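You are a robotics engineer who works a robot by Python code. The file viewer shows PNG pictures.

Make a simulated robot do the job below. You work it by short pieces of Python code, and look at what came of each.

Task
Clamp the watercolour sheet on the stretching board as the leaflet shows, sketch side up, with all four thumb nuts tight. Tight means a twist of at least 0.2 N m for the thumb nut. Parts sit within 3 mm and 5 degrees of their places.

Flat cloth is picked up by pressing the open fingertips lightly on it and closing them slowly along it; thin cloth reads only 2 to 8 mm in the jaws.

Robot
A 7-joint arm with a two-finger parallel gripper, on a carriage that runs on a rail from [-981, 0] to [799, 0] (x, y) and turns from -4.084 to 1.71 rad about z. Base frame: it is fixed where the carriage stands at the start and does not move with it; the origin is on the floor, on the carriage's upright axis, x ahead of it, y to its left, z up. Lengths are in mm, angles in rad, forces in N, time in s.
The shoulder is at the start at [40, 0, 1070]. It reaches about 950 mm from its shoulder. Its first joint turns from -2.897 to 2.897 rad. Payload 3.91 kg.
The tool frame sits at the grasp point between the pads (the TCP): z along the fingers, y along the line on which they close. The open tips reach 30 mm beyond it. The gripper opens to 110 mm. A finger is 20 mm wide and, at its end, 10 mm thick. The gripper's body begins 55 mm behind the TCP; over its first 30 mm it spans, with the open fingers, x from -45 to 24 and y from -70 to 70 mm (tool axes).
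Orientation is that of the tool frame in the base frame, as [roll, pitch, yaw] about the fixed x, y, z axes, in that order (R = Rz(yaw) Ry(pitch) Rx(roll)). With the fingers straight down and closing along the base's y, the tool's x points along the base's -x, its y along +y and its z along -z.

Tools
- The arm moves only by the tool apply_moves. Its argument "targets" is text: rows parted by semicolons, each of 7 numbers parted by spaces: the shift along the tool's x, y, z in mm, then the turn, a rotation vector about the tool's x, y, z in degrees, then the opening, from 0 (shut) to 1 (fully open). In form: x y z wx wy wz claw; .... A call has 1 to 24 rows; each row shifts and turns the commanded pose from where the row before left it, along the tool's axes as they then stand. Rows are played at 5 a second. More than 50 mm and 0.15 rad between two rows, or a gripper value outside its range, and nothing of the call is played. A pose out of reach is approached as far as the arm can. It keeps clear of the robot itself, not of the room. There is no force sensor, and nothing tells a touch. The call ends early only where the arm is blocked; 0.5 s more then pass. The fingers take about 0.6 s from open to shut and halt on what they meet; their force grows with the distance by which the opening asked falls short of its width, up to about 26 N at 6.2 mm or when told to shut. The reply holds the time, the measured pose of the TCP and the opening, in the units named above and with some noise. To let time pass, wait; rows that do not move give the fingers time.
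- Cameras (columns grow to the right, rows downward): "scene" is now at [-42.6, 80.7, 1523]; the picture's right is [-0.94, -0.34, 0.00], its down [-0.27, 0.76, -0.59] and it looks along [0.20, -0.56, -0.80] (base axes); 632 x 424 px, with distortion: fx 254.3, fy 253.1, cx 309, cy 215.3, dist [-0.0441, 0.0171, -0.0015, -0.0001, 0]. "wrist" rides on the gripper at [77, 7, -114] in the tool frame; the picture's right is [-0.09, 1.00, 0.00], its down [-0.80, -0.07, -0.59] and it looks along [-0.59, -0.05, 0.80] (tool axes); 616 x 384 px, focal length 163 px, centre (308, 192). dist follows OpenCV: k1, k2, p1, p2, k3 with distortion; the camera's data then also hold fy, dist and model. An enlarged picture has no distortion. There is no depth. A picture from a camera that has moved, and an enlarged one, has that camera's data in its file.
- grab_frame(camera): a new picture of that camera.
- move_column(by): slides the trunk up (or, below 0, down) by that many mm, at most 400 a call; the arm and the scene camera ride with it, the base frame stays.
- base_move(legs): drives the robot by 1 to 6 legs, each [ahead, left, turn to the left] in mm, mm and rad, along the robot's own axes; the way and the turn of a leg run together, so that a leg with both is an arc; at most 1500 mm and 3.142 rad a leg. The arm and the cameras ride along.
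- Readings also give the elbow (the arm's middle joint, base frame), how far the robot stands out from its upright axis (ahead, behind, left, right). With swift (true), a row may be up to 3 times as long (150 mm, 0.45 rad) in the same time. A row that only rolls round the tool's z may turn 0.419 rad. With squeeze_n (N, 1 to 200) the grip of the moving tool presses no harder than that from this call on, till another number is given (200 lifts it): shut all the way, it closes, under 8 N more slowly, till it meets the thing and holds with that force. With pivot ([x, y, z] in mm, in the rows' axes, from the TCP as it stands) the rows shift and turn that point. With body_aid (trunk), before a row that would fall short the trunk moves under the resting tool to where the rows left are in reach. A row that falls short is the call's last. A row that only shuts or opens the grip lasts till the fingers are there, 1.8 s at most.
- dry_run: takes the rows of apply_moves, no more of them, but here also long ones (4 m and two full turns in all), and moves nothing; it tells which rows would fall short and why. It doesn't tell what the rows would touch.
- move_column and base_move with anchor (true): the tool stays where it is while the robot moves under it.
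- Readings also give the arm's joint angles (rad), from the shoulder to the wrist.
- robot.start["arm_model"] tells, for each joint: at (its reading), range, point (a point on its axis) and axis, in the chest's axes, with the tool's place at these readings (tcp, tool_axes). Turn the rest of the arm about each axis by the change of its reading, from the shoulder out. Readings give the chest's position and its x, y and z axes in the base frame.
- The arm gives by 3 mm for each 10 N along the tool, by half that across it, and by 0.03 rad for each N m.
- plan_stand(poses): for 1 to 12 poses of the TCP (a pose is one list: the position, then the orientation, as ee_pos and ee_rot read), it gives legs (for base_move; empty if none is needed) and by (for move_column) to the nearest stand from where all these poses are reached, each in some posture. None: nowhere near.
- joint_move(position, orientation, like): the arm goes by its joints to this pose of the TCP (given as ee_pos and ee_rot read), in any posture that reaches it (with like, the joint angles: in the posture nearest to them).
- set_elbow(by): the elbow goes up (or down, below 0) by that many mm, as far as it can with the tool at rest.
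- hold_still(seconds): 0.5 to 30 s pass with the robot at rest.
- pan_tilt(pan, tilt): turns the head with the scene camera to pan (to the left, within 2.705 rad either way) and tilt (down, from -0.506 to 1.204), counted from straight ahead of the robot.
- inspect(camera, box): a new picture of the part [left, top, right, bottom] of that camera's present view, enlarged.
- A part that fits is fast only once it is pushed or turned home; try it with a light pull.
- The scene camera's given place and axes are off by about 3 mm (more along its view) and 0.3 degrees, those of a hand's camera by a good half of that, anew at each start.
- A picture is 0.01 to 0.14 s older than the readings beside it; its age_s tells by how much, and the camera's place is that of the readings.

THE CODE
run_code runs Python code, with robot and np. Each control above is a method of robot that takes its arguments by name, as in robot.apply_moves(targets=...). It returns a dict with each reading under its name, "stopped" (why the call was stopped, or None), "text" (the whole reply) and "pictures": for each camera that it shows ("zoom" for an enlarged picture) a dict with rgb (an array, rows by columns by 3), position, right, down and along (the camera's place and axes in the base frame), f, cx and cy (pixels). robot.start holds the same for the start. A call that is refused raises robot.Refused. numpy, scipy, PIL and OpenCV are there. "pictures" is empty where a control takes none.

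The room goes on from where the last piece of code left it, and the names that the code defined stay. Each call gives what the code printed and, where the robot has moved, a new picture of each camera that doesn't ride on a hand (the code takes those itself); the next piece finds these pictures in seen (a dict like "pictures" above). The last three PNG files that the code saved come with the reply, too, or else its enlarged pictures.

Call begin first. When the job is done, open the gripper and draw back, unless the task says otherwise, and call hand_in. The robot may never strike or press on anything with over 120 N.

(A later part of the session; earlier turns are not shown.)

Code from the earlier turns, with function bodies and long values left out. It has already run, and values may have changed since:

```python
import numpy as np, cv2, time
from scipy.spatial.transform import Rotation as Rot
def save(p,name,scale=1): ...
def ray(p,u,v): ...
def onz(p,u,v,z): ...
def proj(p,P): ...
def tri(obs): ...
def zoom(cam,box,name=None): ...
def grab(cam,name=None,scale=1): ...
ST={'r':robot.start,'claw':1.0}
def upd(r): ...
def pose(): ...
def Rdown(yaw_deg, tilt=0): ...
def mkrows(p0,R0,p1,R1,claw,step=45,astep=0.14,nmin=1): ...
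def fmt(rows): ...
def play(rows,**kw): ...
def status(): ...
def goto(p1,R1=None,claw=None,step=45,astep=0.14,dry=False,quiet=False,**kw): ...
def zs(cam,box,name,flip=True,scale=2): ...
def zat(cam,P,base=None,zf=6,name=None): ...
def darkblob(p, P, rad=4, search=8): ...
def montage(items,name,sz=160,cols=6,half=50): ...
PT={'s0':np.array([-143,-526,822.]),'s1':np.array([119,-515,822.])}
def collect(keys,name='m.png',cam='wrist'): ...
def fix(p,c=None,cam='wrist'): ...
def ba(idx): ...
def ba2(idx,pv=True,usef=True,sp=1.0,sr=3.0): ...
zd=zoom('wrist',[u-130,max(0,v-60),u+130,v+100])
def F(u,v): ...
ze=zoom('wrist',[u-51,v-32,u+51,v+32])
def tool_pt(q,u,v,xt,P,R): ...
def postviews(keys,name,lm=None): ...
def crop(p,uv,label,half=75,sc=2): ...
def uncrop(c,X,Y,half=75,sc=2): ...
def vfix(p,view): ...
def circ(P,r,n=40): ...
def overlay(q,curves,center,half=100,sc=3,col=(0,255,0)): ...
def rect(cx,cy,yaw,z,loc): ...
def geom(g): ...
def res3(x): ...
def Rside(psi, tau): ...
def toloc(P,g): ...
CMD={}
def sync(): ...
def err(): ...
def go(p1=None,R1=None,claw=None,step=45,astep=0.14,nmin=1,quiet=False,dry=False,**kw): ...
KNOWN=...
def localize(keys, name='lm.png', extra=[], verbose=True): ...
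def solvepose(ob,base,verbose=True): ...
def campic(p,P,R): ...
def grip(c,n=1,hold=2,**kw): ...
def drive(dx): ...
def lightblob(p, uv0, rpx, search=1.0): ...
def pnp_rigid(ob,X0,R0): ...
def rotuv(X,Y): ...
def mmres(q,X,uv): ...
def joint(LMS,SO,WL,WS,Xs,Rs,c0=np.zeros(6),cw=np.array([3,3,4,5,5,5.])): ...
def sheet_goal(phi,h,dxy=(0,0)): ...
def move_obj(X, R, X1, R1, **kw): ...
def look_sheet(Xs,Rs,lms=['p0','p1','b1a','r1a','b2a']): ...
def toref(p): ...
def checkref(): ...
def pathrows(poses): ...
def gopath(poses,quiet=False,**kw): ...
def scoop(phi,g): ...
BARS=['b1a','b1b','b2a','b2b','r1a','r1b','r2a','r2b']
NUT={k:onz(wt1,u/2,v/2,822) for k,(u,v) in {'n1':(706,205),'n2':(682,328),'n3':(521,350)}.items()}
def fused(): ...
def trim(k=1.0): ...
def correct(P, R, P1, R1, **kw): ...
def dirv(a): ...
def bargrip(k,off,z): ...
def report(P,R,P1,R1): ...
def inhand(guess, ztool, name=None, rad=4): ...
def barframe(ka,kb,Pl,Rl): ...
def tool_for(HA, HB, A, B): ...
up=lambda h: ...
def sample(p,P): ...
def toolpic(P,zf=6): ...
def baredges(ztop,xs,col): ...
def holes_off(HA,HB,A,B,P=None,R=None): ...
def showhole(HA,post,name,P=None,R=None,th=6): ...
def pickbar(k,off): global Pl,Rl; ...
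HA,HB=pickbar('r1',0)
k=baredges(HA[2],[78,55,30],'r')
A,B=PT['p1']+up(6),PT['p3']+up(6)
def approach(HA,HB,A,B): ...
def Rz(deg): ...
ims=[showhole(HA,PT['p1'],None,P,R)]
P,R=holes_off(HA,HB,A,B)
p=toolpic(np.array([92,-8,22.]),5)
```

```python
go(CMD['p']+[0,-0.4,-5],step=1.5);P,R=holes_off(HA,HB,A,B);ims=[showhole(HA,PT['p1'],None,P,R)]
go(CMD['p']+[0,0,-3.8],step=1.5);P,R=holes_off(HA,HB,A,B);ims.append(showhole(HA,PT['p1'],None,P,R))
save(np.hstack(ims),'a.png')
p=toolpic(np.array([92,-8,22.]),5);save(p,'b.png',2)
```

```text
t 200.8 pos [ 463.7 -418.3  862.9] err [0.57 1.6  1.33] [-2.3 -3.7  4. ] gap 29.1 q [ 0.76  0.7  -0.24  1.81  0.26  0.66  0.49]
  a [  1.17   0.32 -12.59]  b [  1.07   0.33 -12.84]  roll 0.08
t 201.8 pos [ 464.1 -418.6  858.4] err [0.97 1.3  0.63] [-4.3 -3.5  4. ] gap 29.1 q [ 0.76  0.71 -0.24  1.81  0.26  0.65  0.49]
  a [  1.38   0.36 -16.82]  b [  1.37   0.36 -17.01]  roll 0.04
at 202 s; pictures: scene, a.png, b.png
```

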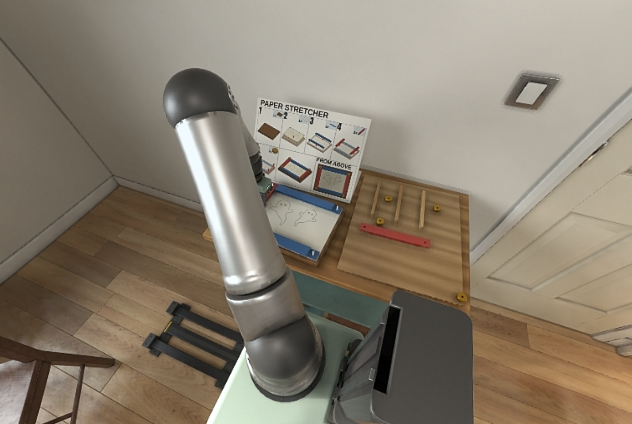

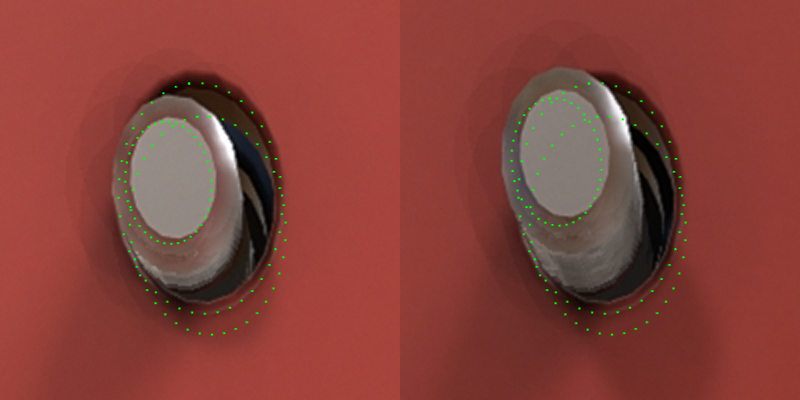

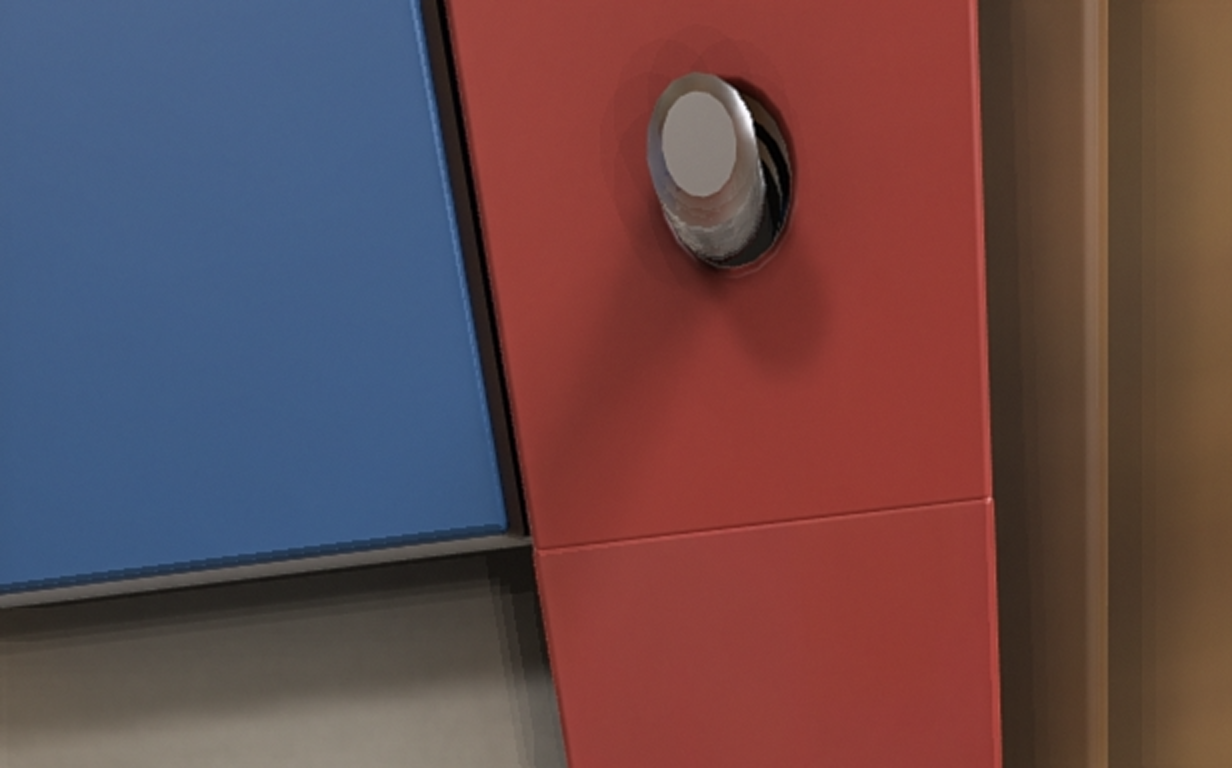

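```python
go(CMD['p']+[-0.8,0,-0.2],quiet=True)
grip(42/110,2,hold=2);ims=[showhole(HA,PT['p1'],None)]
go(CMD['p']+[0,0,20],step=8,quiet=True);go(CMD['p']+[0,0,50],step=25,quiet=True)
go([150,-430,935],Rdown(130),quiet=True)
P1,R1=bargrip('r2',0,900);go(P1+[0,0,25],R1,quiet=True);trim(0.5);go(P1,R1)
Pl,Rl=localize(BARS,None);report(Pl,Rl,P1,R1)
sz=zat('scene',[330,-410,850],zf=4);save(sz,'c.png',2)
HA,HB=pickbar('r2',0)
k=baredges(HA[2],[78,55,30],'r');HA[1]=np.polyval(k,HA[0]);HB[1]=np.polyval(k,HB[0])
A,B=PT['p0']+up(6),PT['p2']+up(6)
go([100,-410,930],Rdown(130),step=30,quiet=True)
P,R=approach(HA,HB,A,B);ims.append(showhole(HA,PT['p0'],None,P,R));save(np.hstack(ims),'a.png')
```

```text
t 203.5 gap 41.9
t 209.8 pos [ -13.1 -467.9  899.8] err [-0.41  0.52 -0.2 ] [-0.6 -1.  -4. ] gap 41.9 q [ 1.94  0.59  0.02  1.87 -0.02  0.68 -1.95]
loc 2 P [ -12.51 -467.98  900.13] vs reading [0.59 0.02 0.13 0.15 0.07 0.37] res [-0.02  0.01  0.03 -0.04]
  off [0.18 0.44 0.13] [-1.4  0.  -4.6]
t 211.2 pos [ -12.  -468.5  856.4] err [0.87 0.36 0.53] [-2.9 -2.1  0.4] gap 41.9 q [ 1.94  0.68  0.02  1.87 -0.02  0.59 -1.96]
loc 1 P [ -12.83 -469.01  856.54] vs reading [-0.83 -0.71 -0.16  0.62  0.4   0.97] res [-0.05 -0.04]
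  off [-0.14 -0.59  0.54] [-0.9 -1.7  6. ]
t 212.7 pos [ -13.  -468.   840.1] err [-0.27  0.26  0.77] [-2.9 -1.7 -2.6] gap 41.9 q [ 1.94  0.71  0.02  1.87 -0.02  0.56 -1.95]
loc 1 P [ -13.2  -467.92  839.85] vs reading [-0.2   0.08 -0.35  1.22  0.85 -0.95] res [0.01 0.02]
  off [-0.51  0.5  -0.15] [ 0.7 -1.2 -4.9]
t 214.2 gap 31.9
t 215.8 gap 29.0
[99.53  0.   19.68] [-100.47    0.     19.92] [99.46  0.32 19.68]
t 218.2 pos [ -13.8 -468.1  920.1] err [-1.07  0.16  0.77] [-2.9 -1.7 -2.6] gap 29.0 q [ 1.94  0.56  0.02  1.86 -0.01  0.73 -1.96]
[[72.   78.   84.   49.   55.   61.   24.   30.   36.  ]
 [ 0.2   0.2   0.23  0.2   0.23  0.23  0.2   0.2   0.2 ]
 [29.9  29.9  29.65 29.8  29.85 29.85 29.8  29.8  29.8 ]] slope mrad 0.25176918889494065 y0 0.1946538740700445
t 221.9 pos [ 202.6 -396.   915. ] err [-0.64  1.34  0.74] [ 2.1 -1.8 -5.1] gap 29.0 q [ 1.16  0.4  -0.35  2.2   0.25  0.57 -0.04]
  a [ 0.03  1.02 40.86]  b [-0.9   1.1  40.52]  roll 0.07
t 222.8 pos [ 203.1 -397.9  893.4] err [-0.59  0.47 -0.17] [ 1.7 -2.9 -1.8] gap 29.0 q [ 1.18  0.45 -0.32  2.21  0.28  0.52 -0.08]
  a [ 0.24 -0.1  19.14]  b [ 1.01 -0.16 19.17]  roll 0.08
t 223.9 pos [ 203.8 -399.   879.2] err [ 0.73 -0.77  0.79] [ 1.8 -0.8 -1.8] gap 29.0 q [ 1.2   0.48 -0.3   2.21  0.3   0.49 -0.1 ]
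  a [ 0.64 -1.38  4.65]  b [ 1.32 -1.43  4.57]  roll 0.04
at 224 s; pictures: scene, c.png, a.png
```

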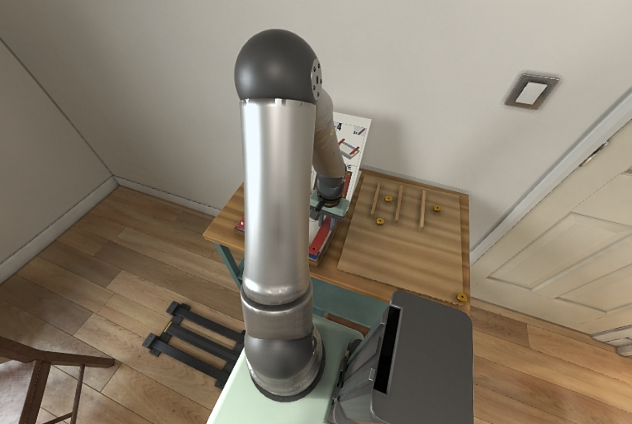

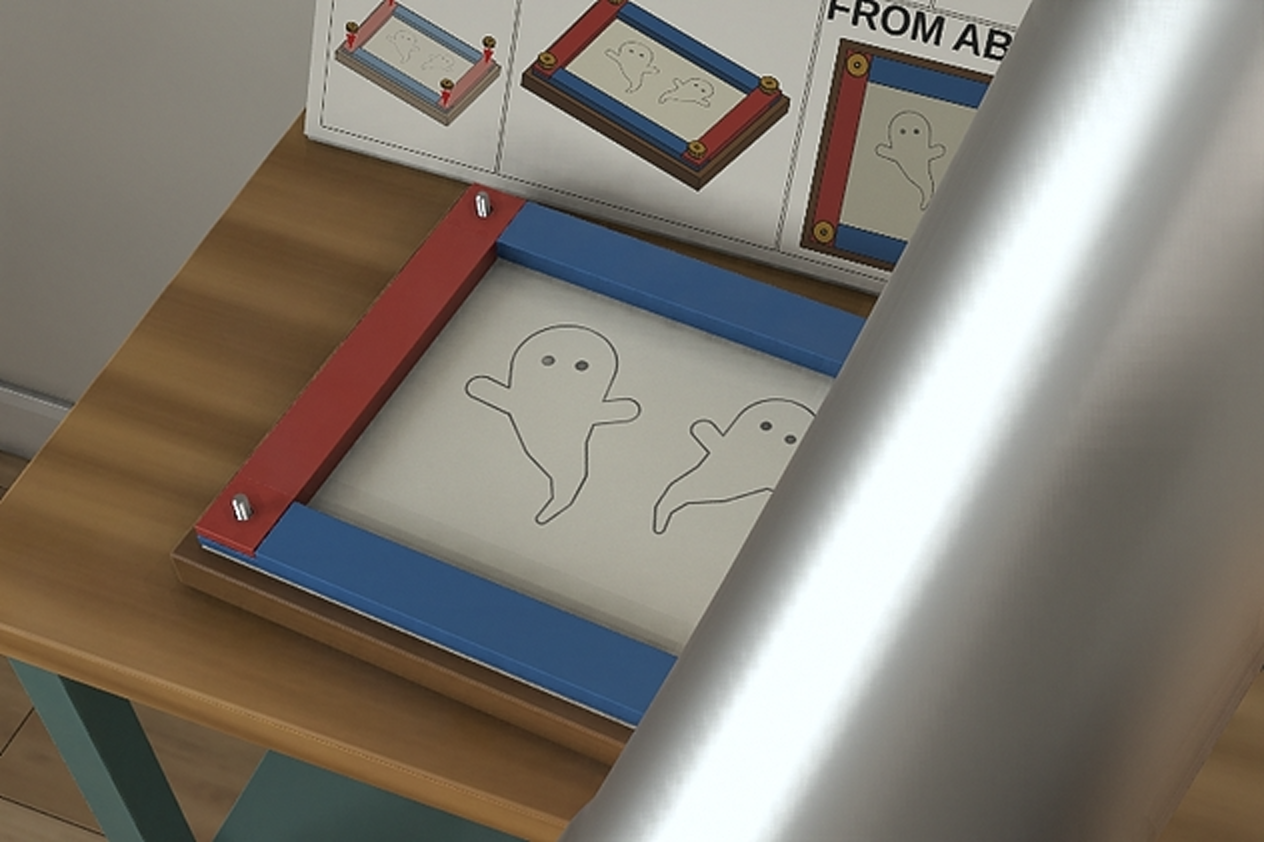

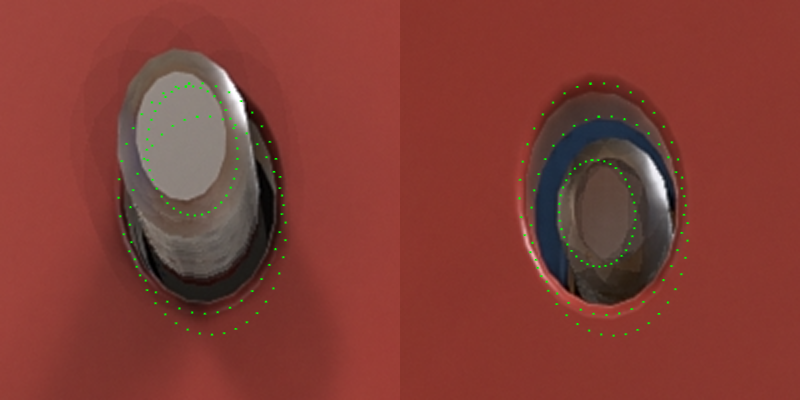

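```python
go(CMD['p']+[-0.2,1.1,-2]);P,R=holes_off(HA,HB,A,B);ims=[showhole(HA,PT['p0'],None,P,R)]
go(CMD['p']+[0,0,-6],step=1.5);P,R=holes_off(HA,HB,A,B);ims.append(showhole(HA,PT['p0'],None,P,R))
go(CMD['p']+[0,0,-5],step=1.5);P,R=holes_off(HA,HB,A,B);ims.append(showhole(HA,PT['p0'],None,P,R))
save(np.hstack(ims),'a.png')
```

```text
t 224.4 pos [ 203.4 -396.4  876.7] err [0.53 0.73 0.29] [ 1.7 -2.9 -1.8] gap 29.0 q [ 1.2   0.49 -0.3   2.21  0.31  0.48 -0.1 ]
  a [0.05 0.75 2.37]  b [0.73 0.7  2.18]  roll 0.05
t 225.4 pos [ 203.9 -398.1  871.6] err [ 1.03 -0.97  1.19] [ 1.8 -0.8 -1.8] gap 29.0 q [ 1.21  0.5  -0.29  2.21  0.31  0.47 -0.11]
  a [ 0.32 -0.4  -3.07]  b [ 1.01 -0.45 -3.33]  roll -0.02
t 226.5 pos [ 204.  -397.8  866. ] err [ 1.13 -0.67  0.59] [ 1.7 -2.9 -1.8] gap 29.0 q [ 1.22  0.51 -0.28  2.21  0.32  0.45 -0.12]
  a [ 0.63 -0.44 -8.34]  b [ 1.25 -0.49 -8.47]  roll 0.08
at 226 s; pictures: scene, a.png
```

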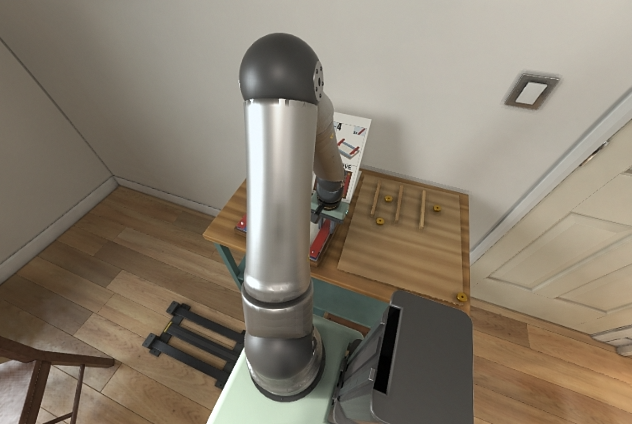

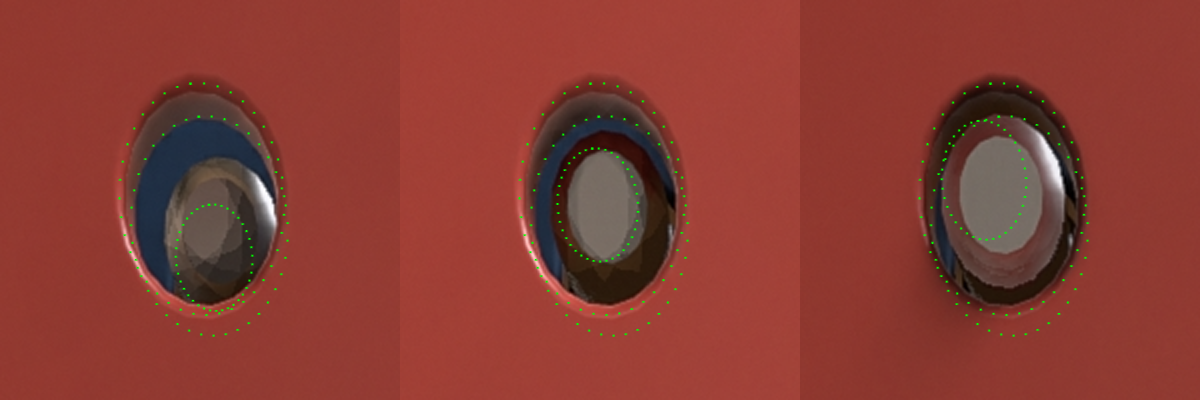

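```python
go(CMD['p']+[-0.2,0,-5],step=1.5);P,R=holes_off(HA,HB,A,B);ims=[showhole(HA,PT['p0'],None,P,R)]
go(CMD['p']+[0,0,-4],step=1.5);P,R=holes_off(HA,HB,A,B);ims.append(showhole(HA,PT['p0'],None,P,R))
grip(42/110,2,hold=2);ims.append(showhole(HA,PT['p0'],None))
save(np.hstack(ims),'a.png')
go(CMD['p']+[0,0,20],step=8,quiet=True);go(CMD['p']+[0,0,50],step=25,quiet=True)
go([42,-490,930],Rdown(90));trim(0.5)
sz=zat('scene',[330,-410,850],zf=4);save(sz,'c.png',2)
w=grab('wrist','b.png',2)
```

```text
t 227.6 pos [ 202.4 -397.8  860.5] err [-0.27 -0.67  0.09] [ 1.7 -2.9 -3.8] gap 29.0 q [ 1.23  0.53 -0.28  2.21  0.33  0.44 -0.13]
  a [ -0.71  -0.16 -13.78]  b [ -0.3   -0.19 -14.03]  roll 0.06
t 228.5 pos [ 202.7 -398.5  856.4] err [ 0.03 -1.37 -0.01] [ 1.7 -2.9 -1.8] gap 29.0 q [ 1.23  0.53 -0.27  2.21  0.33  0.43 -0.13]
  a [ -0.61  -0.45 -16.88]  b [ -0.1   -0.49 -17.12]  roll 0.04
t 229.6 gap 42.2
t 233.2 pos [  41.3 -488.5  932. ] err [-0.7  1.5  2. ] [-2.  -3.6 -1.8] gap 42.2 q [ 1.55  0.57 -0.33  1.84  0.26  0.78 -0.46]
at 233 s; pictures: scene, a.png, c.png, b.png
```

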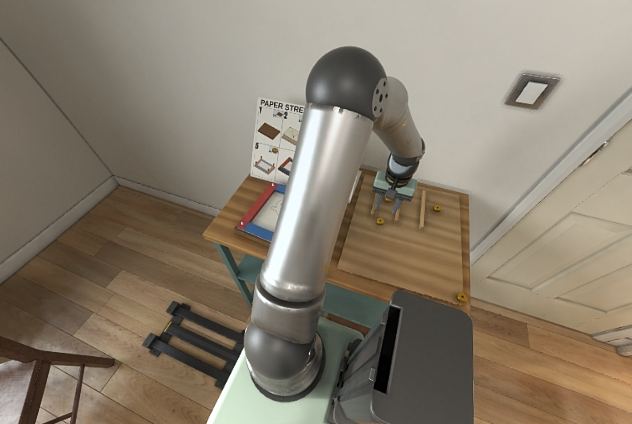

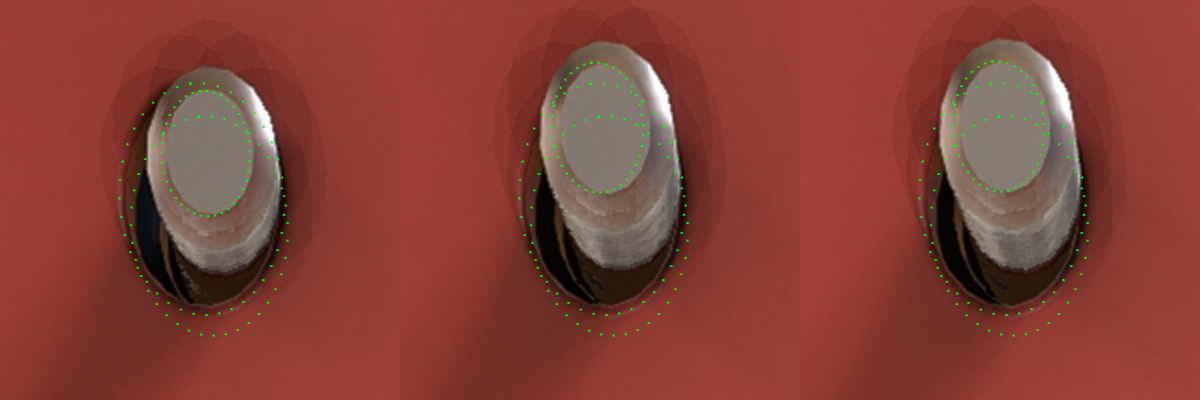

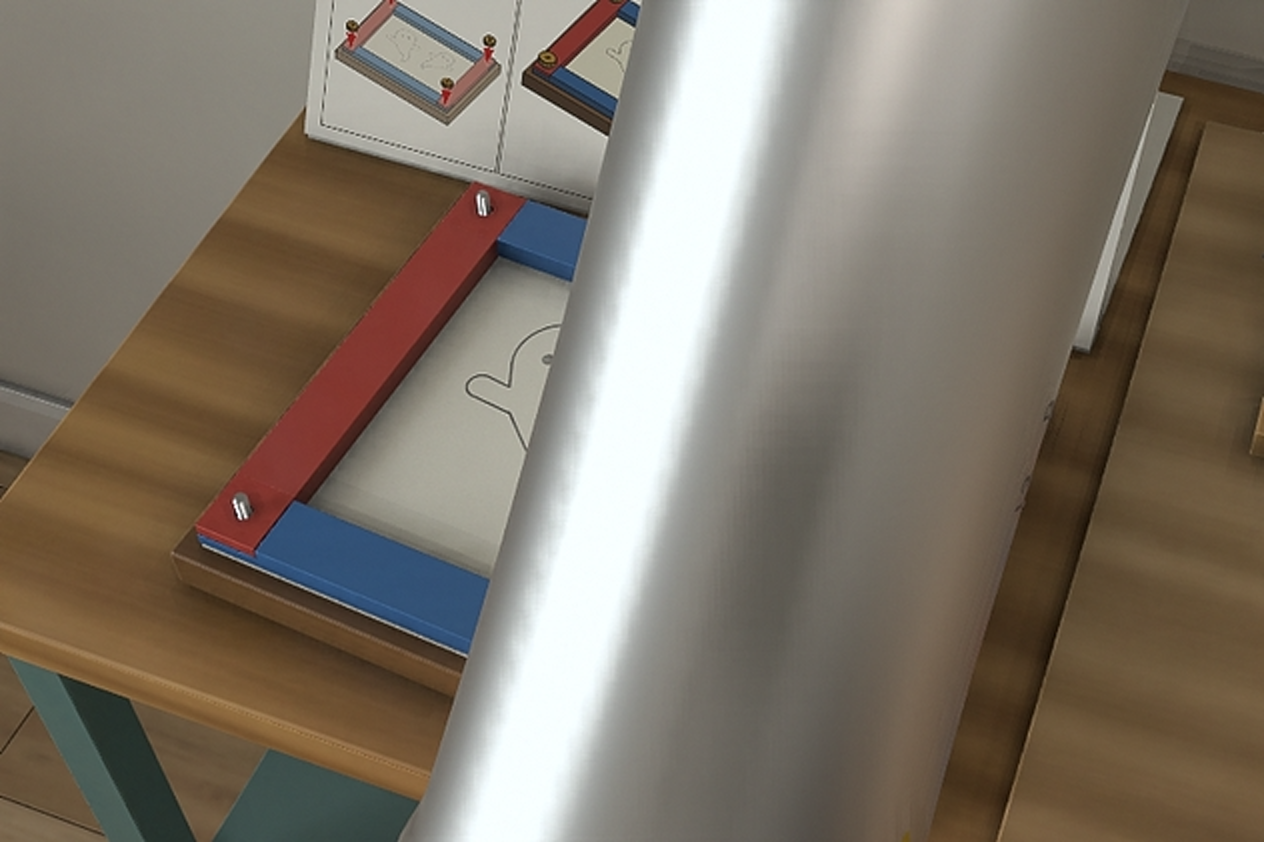

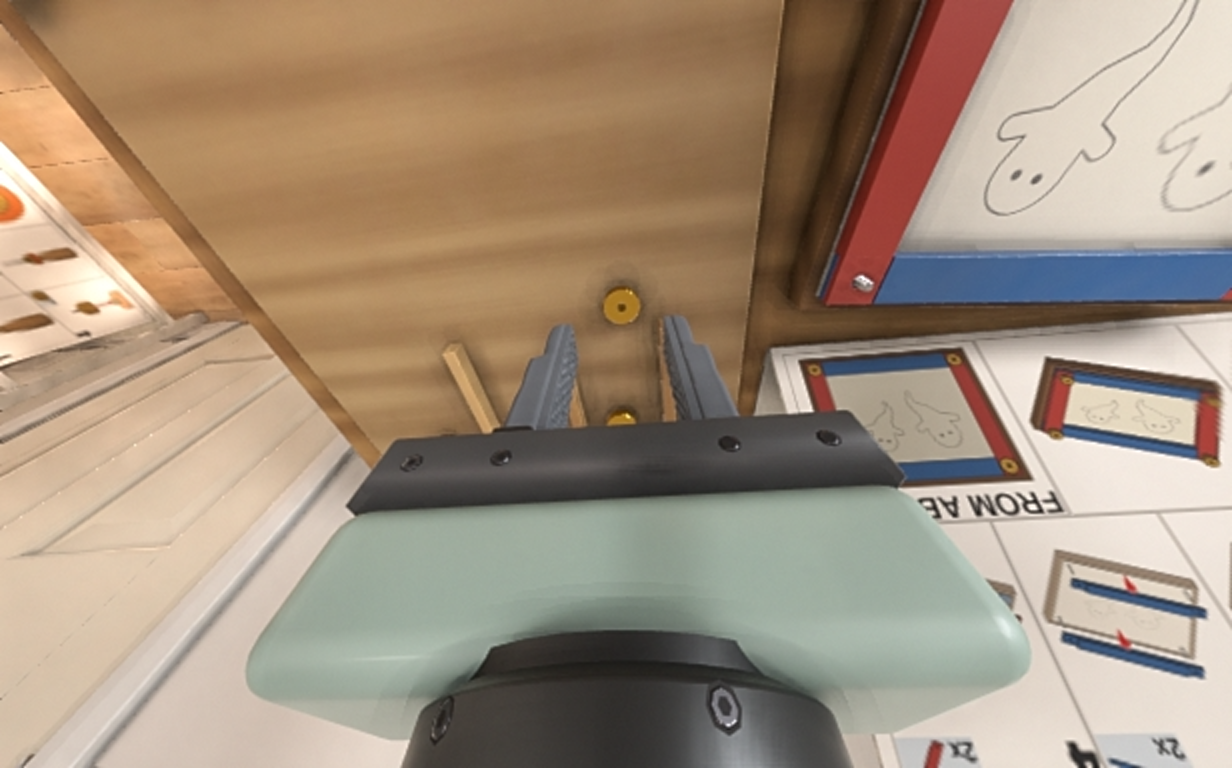

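```python
go([42,-506,880],Rdown(90),step=20)
P,R=fused();N=NUT['n1']
p1=campic(zat('wrist',N),P,R)
b=darkblob(p1,N,rad=3,search=3);N1=onz(p1,*b[0],822);print(N1)
print(cv2.fitEllipse(np.array([onz(p1,u,v,822) for u,v in b[1]])[:,:2].astype(np.float32)))
im1=overlay(p1,[circ(N1,3),circ(N1,12,80),circ(N1-up(9),12,80),circ(N1-up(14),7)],N1,100,3)
q=fix(ze);n3=NUT['n3']
im2=overlay(q,[circ(n3,3),circ(n3,12,80),circ(n3-up(9),12,80),circ(n3-up(14),7)],n3-up(7),100,3)
save(np.hstack([im1,im2]),'a.png')
```

```text
t 234.3 pos [  43.8 -506.3  879.2] err [ 1.8 -0.3 -0.8] [-2.  -3.6 -3.8] gap 42.2 q [ 1.57  0.69 -0.3   1.79  0.3   0.7  -0.47]
[  43.63 -507.36  822.  ]
((43.61159133911133, -507.39642333984375), (6.327233791351318, 6.479652404785156), 89.4922103881836)
at 234 s; pictures: scene, a.png
```

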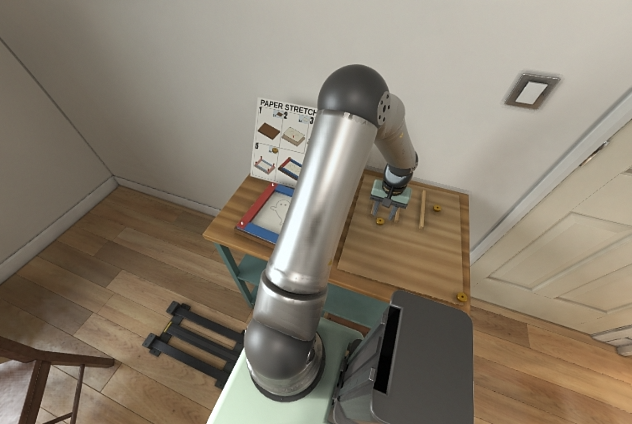

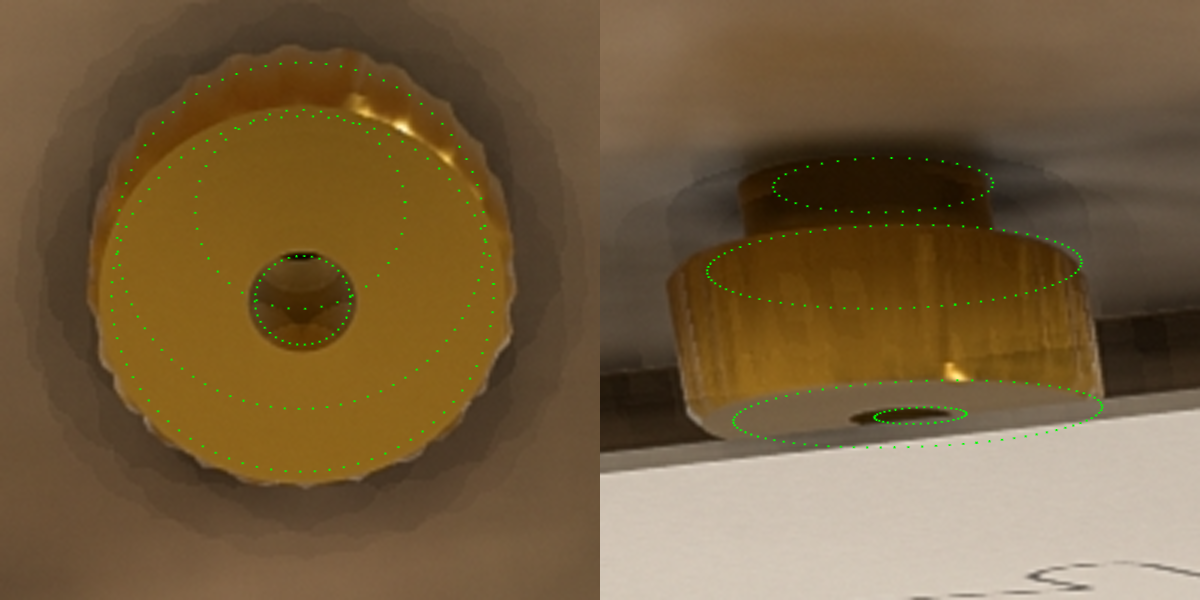

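```python
q=fix(zd)
for uv in [(403,366),(490,180),(578,2)]:
    o,d=ray(q,*F(*uv));print('leaflet edge',o+d*(165-o[0])/d[0])
def nut_tool(ztop,guess=None,name=None,P=None,R=None,zt=None):
    # centre of the nut's top face in the tool frame (its height taken as known)
    if zt is None:
        if P is None:P,R=fused()
        g=R.T@(np.array([guess[0],guess[1],ztop])-P) if guess is not None else np.array([0,0,P[2]-ztop])
    else: g=np.array([0,0,zt])
    p=toolpic(g);b=darkblob(p,g,rad=3.2,search=4)
    if b is None: return None,p
    c=onz(p,*b[0],g[2])
    if name: save(overlay(p,[circ(c,3.3),circ(c,12.7,80)],c,130,2),name)
    return c,p
def center_on_nut(ztop,zs,guess):
    for z in zs:
        P,R=fused();c,p=nut_tool(ztop,guess,P=P,R=R);N=P+R@c;print('  nut in tool',c,'world',N);guess=N
        tip=P+R@np.array([0,0,19.]);d=N-tip;d[2]=z-P[2]
        go(CMD['p']+d,step=8)
    P,R=fused();c,p=nut_tool(ztop,guess,'a.png',P,R);print('  nut in tool',c,'world',P+R@c,'tilt',R[:2,2]*1000);return c
c=center_on_nut(822,[856,841],N1)
```

```text
leaflet edge [ 165.   -569.7   825.56]
leaflet edge [ 165.   -637.25  938.59]
leaflet edge [ 165.   -714.98 1062.61]
  nut in tool [-0.69  0.52 57.84] world [  43.63 -507.36  822.  ]
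t 235.2 pos [  42.9 -507.5  855.6] err [ 0.25 -0.75 -0.57] [-0.  -3.6 -1.8] gap 42.2 q [ 1.59  0.73 -0.28  1.79  0.32  0.66 -0.48]
  nut in tool [-0.15  0.17 33.55] world [  43.48 -507.75  822.  ]
t 235.9 pos [  43.3 -507.7  841.9] err [ 0.42 -0.78  0.29] [-1.  -3.6 -2.8] gap 42.2 q [ 1.59  0.76 -0.27  1.79  0.33  0.63 -0.49]
  nut in tool [ 0.05  0.25 19.17] world [  42.9  -507.39  822.  ] tilt [ 4.13 -0.28]
at 236 s; pictures: scene, a.png
```

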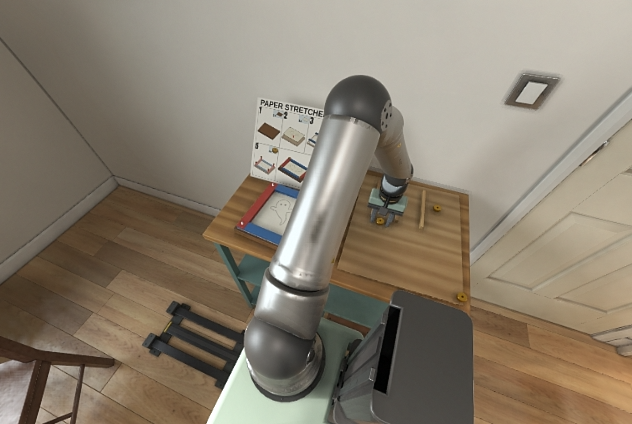

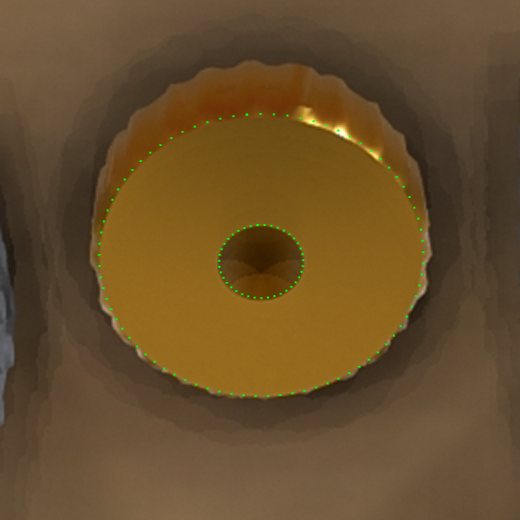

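```python
grip(30/110,2,hold=1);r=grip(0,1,hold=5,squeeze_n=15)
ZT=c[2];c1,p=nut_tool(0,zt=ZT);print(c1)
go(CMD['p']+[0,0,20],step=6,quiet=True);go(CMD['p']+[0,20,60],step=25,quiet=True)
c1,p=nut_tool(0,zt=ZT,name='a.png');print(c1)
go([100,-400,930],Rdown(120),quiet=True)
drive(-175);trim(0.5)
go(PT['p0']+up(14+19+25),Rdown(180));print(ST['r']['text'])
w=grab('wrist','b.png',2)
```

```text
t 237.1 gap 29.9
t 238.9 gap 26.2
[-0.03  0.19 19.17]
[-0.11  0.17 19.17]
None [-73.7, -400.5, 931.1] [-3.14, 0.003, 2.094] [-50.3, -1.0, -0.008] [-50.6, -0.2, 1065.2] [1.0, -0.0064, 0.0001] 26.2
t 246.1 pos [ 210.8 -298.7  906.6] err [-0.57 -0.54  0.14] [ 1.6 -5.   2.6] gap 26.2 q [ 1.01  0.35  0.09  2.29 -0.06  0.5  -0.88]
time_s: 246.1
ee_pos: [210.8, -298.7, 906.6]
ee_rot: [3.14, 0.005, -3.139]
finger_gap: 26.2
joint angles: [1.011, 0.351, 0.093, 2.292, -0.056, 0.499, -0.883]
elbow: [78.0, -138.8, 1407.2]
joints allow a turn about the tool's z of: [5.061, -3.142]
trunk travel left (down, up): [-510.0, 80.0]
robot x, y, heading: [-49.4, -2.4, -0.002]
stands out: [1061.0, 1141.0, 220.0, 357.0]
chest position: [-50.2, -0.4, 1062.9]
chest axes: [[1.0, -0.0064, 0.0003], [0.0064, 1.0, 0.0001], [-0.0003, -0.0001, 1.0]]
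head pan, tilt: [-1.203, 0.902]
at 246 s; pictures: scene, a.png, b.png
```

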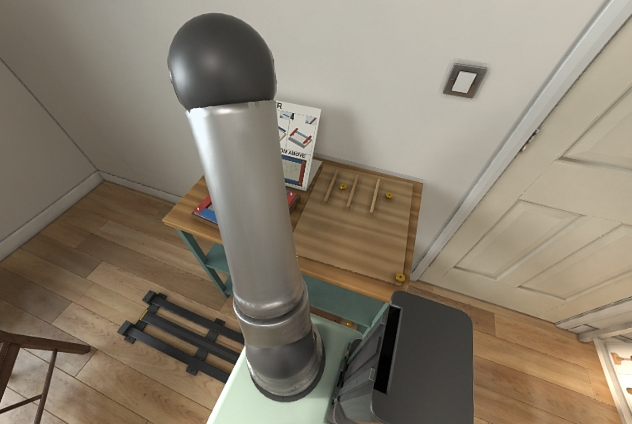

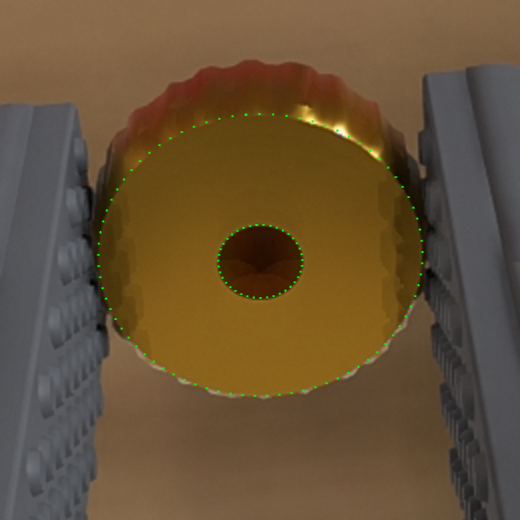

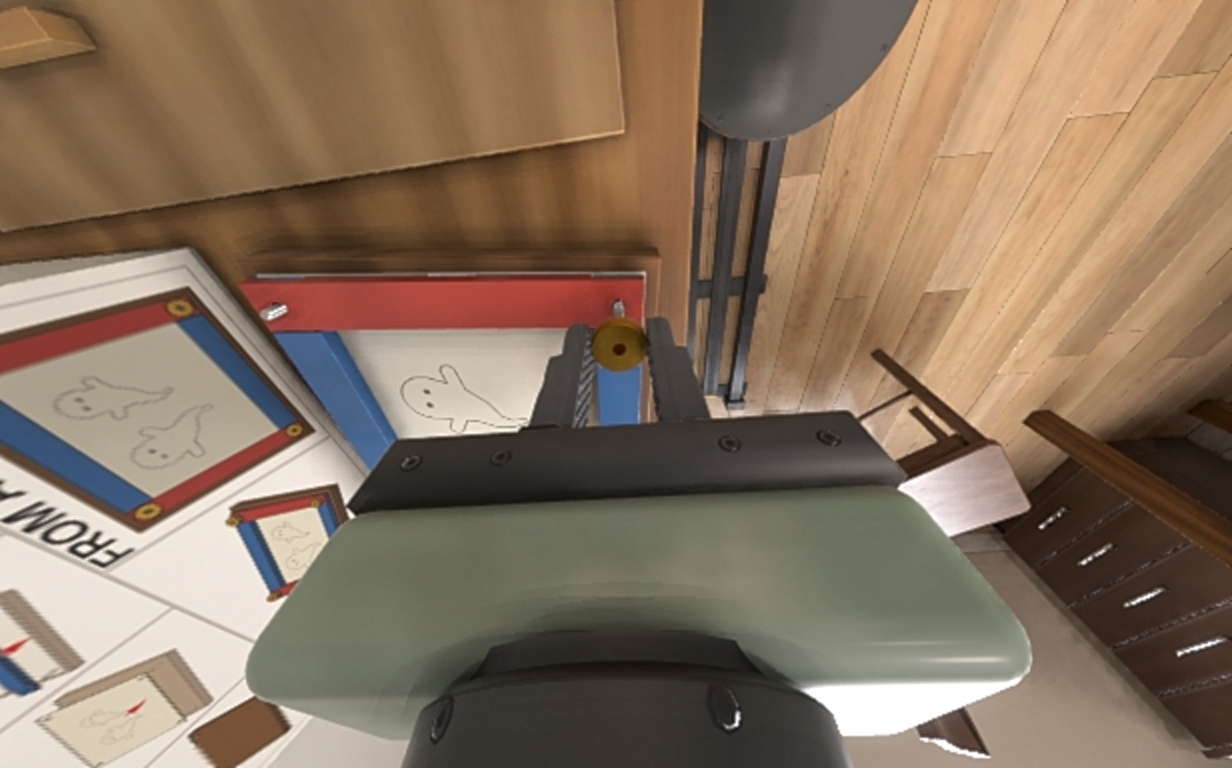

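```python
def roll(deg,claw=None,per=23.5,quiet=False,**kw):
    # turn about the tool's z; positive = clockwise seen from above
    if claw is None: claw=ST['claw']
    n=int(np.ceil(abs(deg)/per));r=play([[0,0,0,0,0,deg/n,claw]]*n,**kw)
    CMD['R']=CMD['R']@Rz(deg)
    extra=[l for l in r['text'].split('\n') if l.split(':')[0] not in KNOWN]
    if extra: print('NOTE',extra)
    if not quiet:
        e=err();print('t',r['time_s'],'pos',np.array(r['ee_pos']),'err',e[0],e[1].round(1),'gap',r['finger_gap'],'q',np.array(r['joint angles']))
    return r
go(CMD['p']+up(10));
print(robot.dry_run(targets='0 0 0 0 0 -110 0; 0 0 0 0 0 160 0; 0 0 0 0 0 160 0')['text'])
def showpost(k):
    P,R=fused();T=R.T@(PT[k]-P);p=toolpic(T);return overlay(p,[circ(T,2)],T,37,4),p,T
ims=[];PP=[]
for d in [-110,80,80,80,80]:
    roll(d);im,p,T=showpost('p0');ims.append(im);PP.append((p,T));print(T)
save(np.hstack(ims),'a.png')
```

```text
t 246.6 pos [ 211.7 -298.6  916.4] err [ 0.33 -0.44 -0.06] [ 2.6 -7.  -0.6] gap 26.2 q [ 1.01  0.33  0.1   2.29 -0.05  0.53 -0.89]
every row is in reach
t 248.1 pos [ 211.4 -298.4  916.6] err [ 0.03 -0.24  0.14] [ 2.4 -0.8  3.7] gap 26.2 q [ 1.43  0.38  0.57  2.29 -0.38  0.57 -2.5 ]
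[ 0.43  0.4  67.99]
t 249.5 pos [ 211.9 -298.5  916.4] err [ 0.53 -0.34 -0.06] [-2.2 -1.3  2. ] gap 26.2 q [ 1.12  0.33  0.22  2.29 -0.14  0.53 -1.32]
[ 0.64  0.1  67.75]
t 250.8 pos [ 211.7 -298.7  916.6] err [ 0.33 -0.54  0.14] [-2.4  1.3  2.1] gap 26.2 q [ 0.82  0.33 -0.12  2.29  0.07  0.53 -0.13]
[ 0.22  0.41 68.24]
t 252.1 pos [ 210.2 -298.8  916.1] err [-1.17 -0.64 -0.36] [1.5 3.4 0.3] gap 26.2 q [ 0.55  0.35 -0.42  2.28  0.27  0.55  1.08]
[ 0.46  0.64 67.54]
t 253.4 pos [ 210.2 -298.6  916.4] err [-1.17 -0.44 -0.06] [-3.5 -4.9  2.6] gap 26.2 q [ 0.25  0.43 -0.77  2.29  0.54  0.6   2.23]
[ 0.57 -0.61 68.1 ]
at 253 s; pictures: scene, a.png
```

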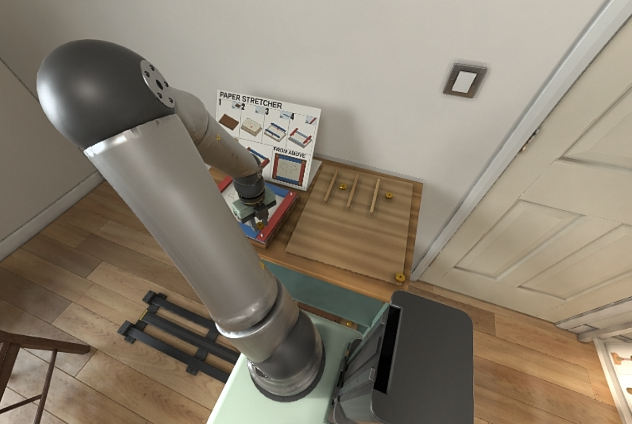

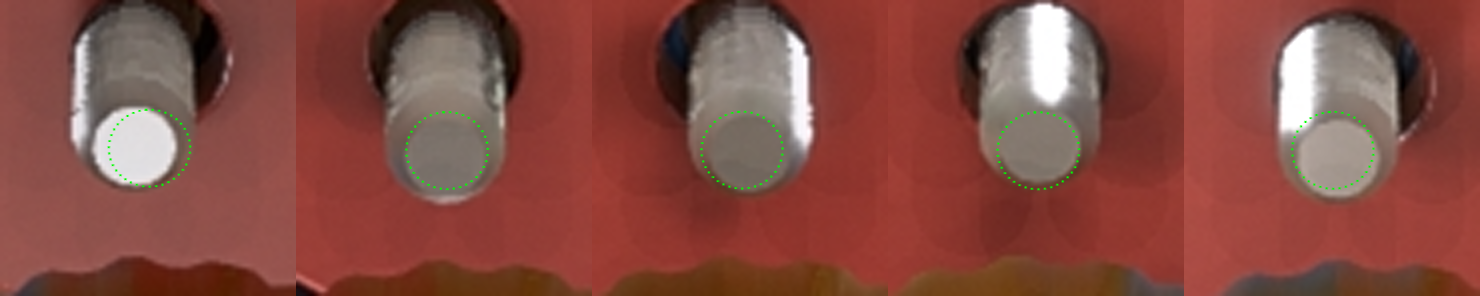

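```python
roll(-330)
def nutstate(k,verbose=True):
    P,R=fused();c,p=nut_tool(0,zt=ZT)
    bot=P+R@(c+[0,0,14])
    if verbose: print('   nut bottom - tip',bot-PT[k],'in tool',c[:2],'z err',round(P[2]-CMD['p'][2],2),'tilt',(R[:2,2]*1000).round(1))
    return bot-PT[k],p
d,p=nutstate('p0');go(CMD['p']-d+up(10),step=10)
d,p=nutstate('p0');go(CMD['p']-d*[0.7,0.7,1]+up(2),step=3)
d,p=nutstate('p0');go(CMD['p']-d*[0.6,0.6,1]+up(0.5),step=3)
for i in range(4):
    d,p=nutstate('p0');go(CMD['p']-up(1),quiet=True)
d,p=nutstate('p0');save(p,'a.png',2)
```

```text
t 257.1 pos [ 210.1 -298.5  916.3] err [-1.27 -0.34 -0.16] [ 3.8 -6.6 -3.8] gap 26.2 q [ 1.47  0.39  0.61  2.29 -0.4   0.57 -2.65]
   nut bottom - tip [-0.91 -0.05 34.3 ] in tool [-0.05  0.17] z err -0.53 tilt [5.8 4.2]
t 258.0 pos [ 212.7 -298.3  891.1] err [ 0.42 -0.18 -1.07] [ 3.  -1.2 -1.8] gap 26.2 q [ 1.41  0.45  0.55  2.29 -0.47  0.51 -2.59]
   nut bottom - tip [ 0.89 -0.36  9.08] in tool [-0.04  0.17] z err -1.45 tilt [1.6 2.9]
t 259.1 pos [ 211.5 -297.1  883.2] err [-0.16  0.77 -1.88] [ 2.5 -0.4 -3.8] gap 26.2 q [ 1.39  0.46  0.53  2.3  -0.49  0.49 -2.57]
   nut bottom - tip [0.23 1.19 1.77] in tool [-0.05  0.17] z err -1.68 tilt [1.  2.4]
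t 259.6 pos [ 211.8 -298.1  884. ] err [0.28 0.48 0.19] [ 2.5 -0.4 -3.8] gap 26.2 q [ 1.39  0.47  0.53  2.29 -0.49  0.49 -2.57]
   nut bottom - tip [-0.38 -0.36  1.88] in tool [-0.05  0.17] z err -0.3 tilt [1.4 2.7]
   nut bottom - tip [ 0.33 -0.49  0.26] in tool [-0.05  0.17] z err -0.92 tilt [1.5 2.5]
   nut bottom - tip [ 0.36 -0.4   0.25] in tool [-0.06  0.17] z err 0.07 tilt [1.7 2.4]
   nut bottom - tip [ 0.24 -1.05 -1.19] in tool [-0.06  0.17] z err -0.37 tilt [0.9 2.9]
   nut bottom - tip [ 0.04 -0.28 -3.22] in tool [-0.06  0.17] z err -1.39 tilt [1.4 2.8]
at 262 s; pictures: scene, a.png
```

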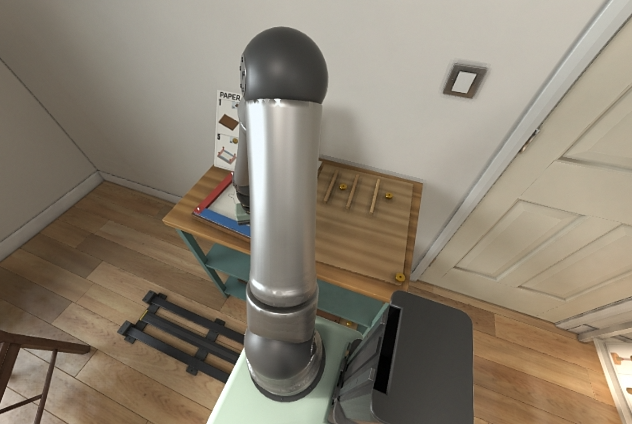

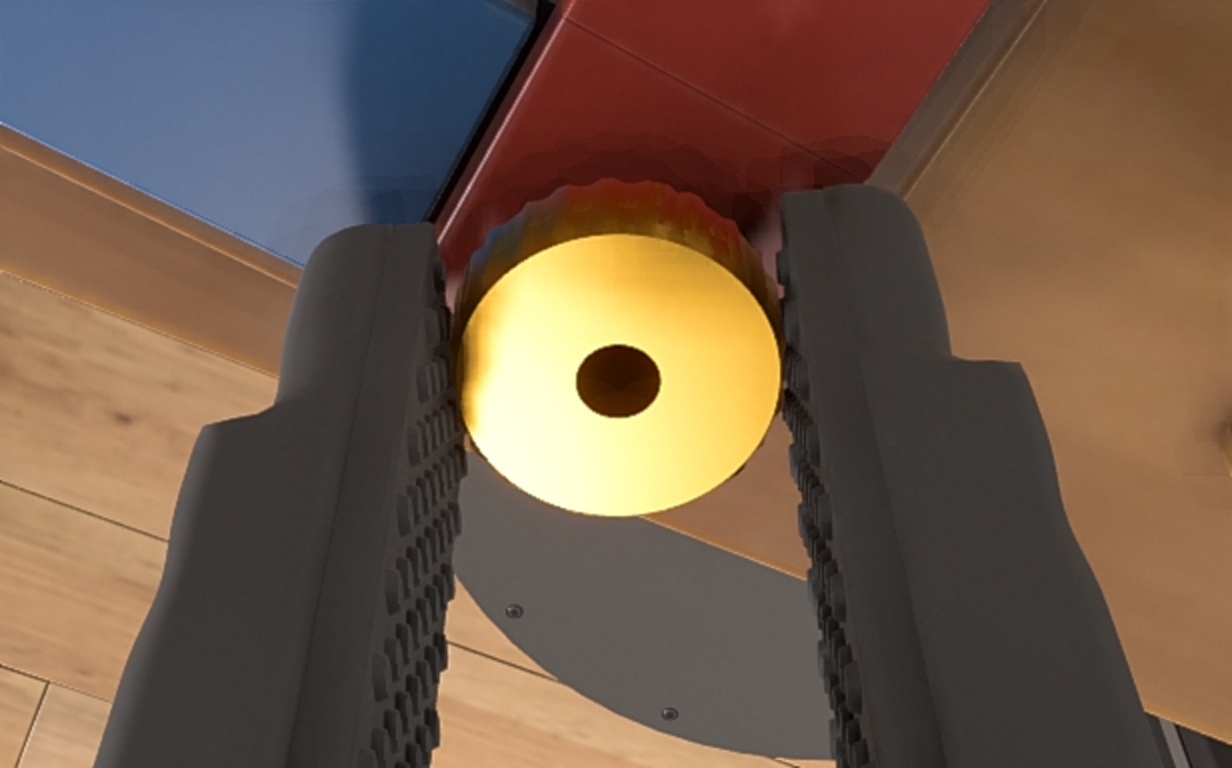

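```python
def bgshift(p0,p1):
    # image shift of the background patch above the nut (red bar), in px
    a=cv2.cvtColor(p0['rgb'],cv2.COLOR_RGB2GRAY).astype(np.float32)[0:80,180:520];b=cv2.cvtColor(p1['rgb'],cv2.COLOR_RGB2GRAY).astype(np.float32)[0:80,180:520]
    a=cv2.GaussianBlur(a,(0,0),1.5);b=cv2.GaussianBlur(b,(0,0),1.5)
    try:
        cc,W=cv2.findTransformECC(a,b,np.eye(2,3,dtype=np.float32),cv2.MOTION_TRANSLATION,(3,100,1e-5));return W[:,2]
    except Exception as e: return None
for i in range(3):
    go(CMD['p']-up(1),quiet=True);d,p2=nutstate('p0');print(bgshift(p,p2));p=p2
save(p,'a.png',1)
```

```text
nut bottom - tip [-0.02 -0.18 -3.22] in tool [-0.06  0.17] z err -0.39 tilt [1.4 2.8]
[0.21 0.53]
   nut bottom - tip [-0.98 -0.93 -4.02] in tool [-0.05  0.17] z err -0.2 tilt [0.9 2.5]
[-0.04  1.46]
   nut bottom - tip [ 0.95  0.08 -5.41] in tool [-0.06  0.17] z err -0.59 tilt [1.6 2.2]
[0.67 1.8 ]
at 263 s; pictures: scene, a.png
```

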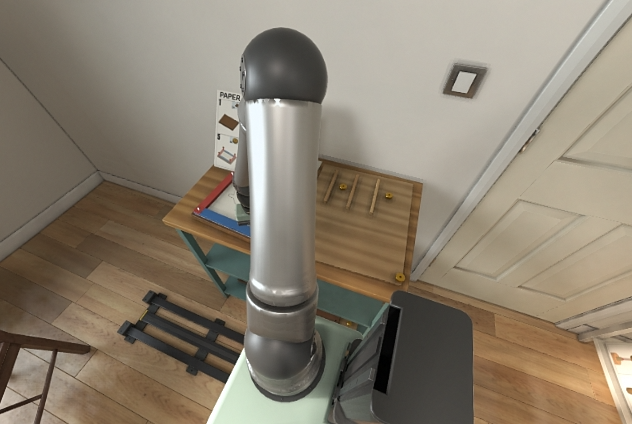

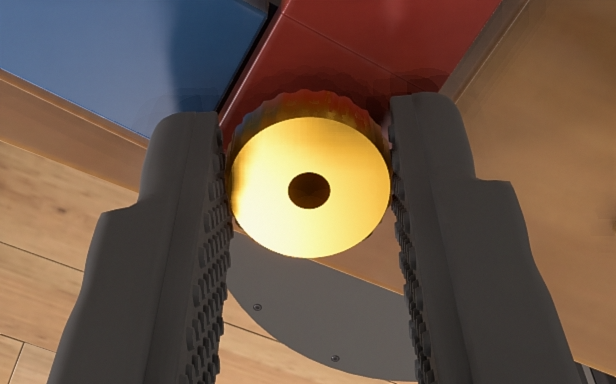

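```python
for i in range(5):
    go(CMD['p']-up(1),quiet=True);d,p2=nutstate('p0');s=bgshift(p,p2);print(s);p=p2
    if s is not None and s[1]<0.6: break
save(p,'a.png',1)
sz=zat('scene',[230,-320,850],zf=6);save(sz,'c.png',1)
```

```text
nut bottom - tip [ 0.97 -1.22 -7.06] in tool [0.18 0.18] z err -1.24 tilt [1.5 2.2]
[0.99 4.52]
   nut bottom - tip [ 0.88 -1.2  -7.03] in tool [0.15 0.17] z err -0.21 tilt [2.5 1.2]
[-0.18  0.71]
   nut bottom - tip [ 0.9  -1.25 -7.04] in tool [0.16 0.16] z err 0.79 tilt [2.5 1.2]
[-0.07  0.01]
at 264 s; pictures: scene, a.png, c.png
```

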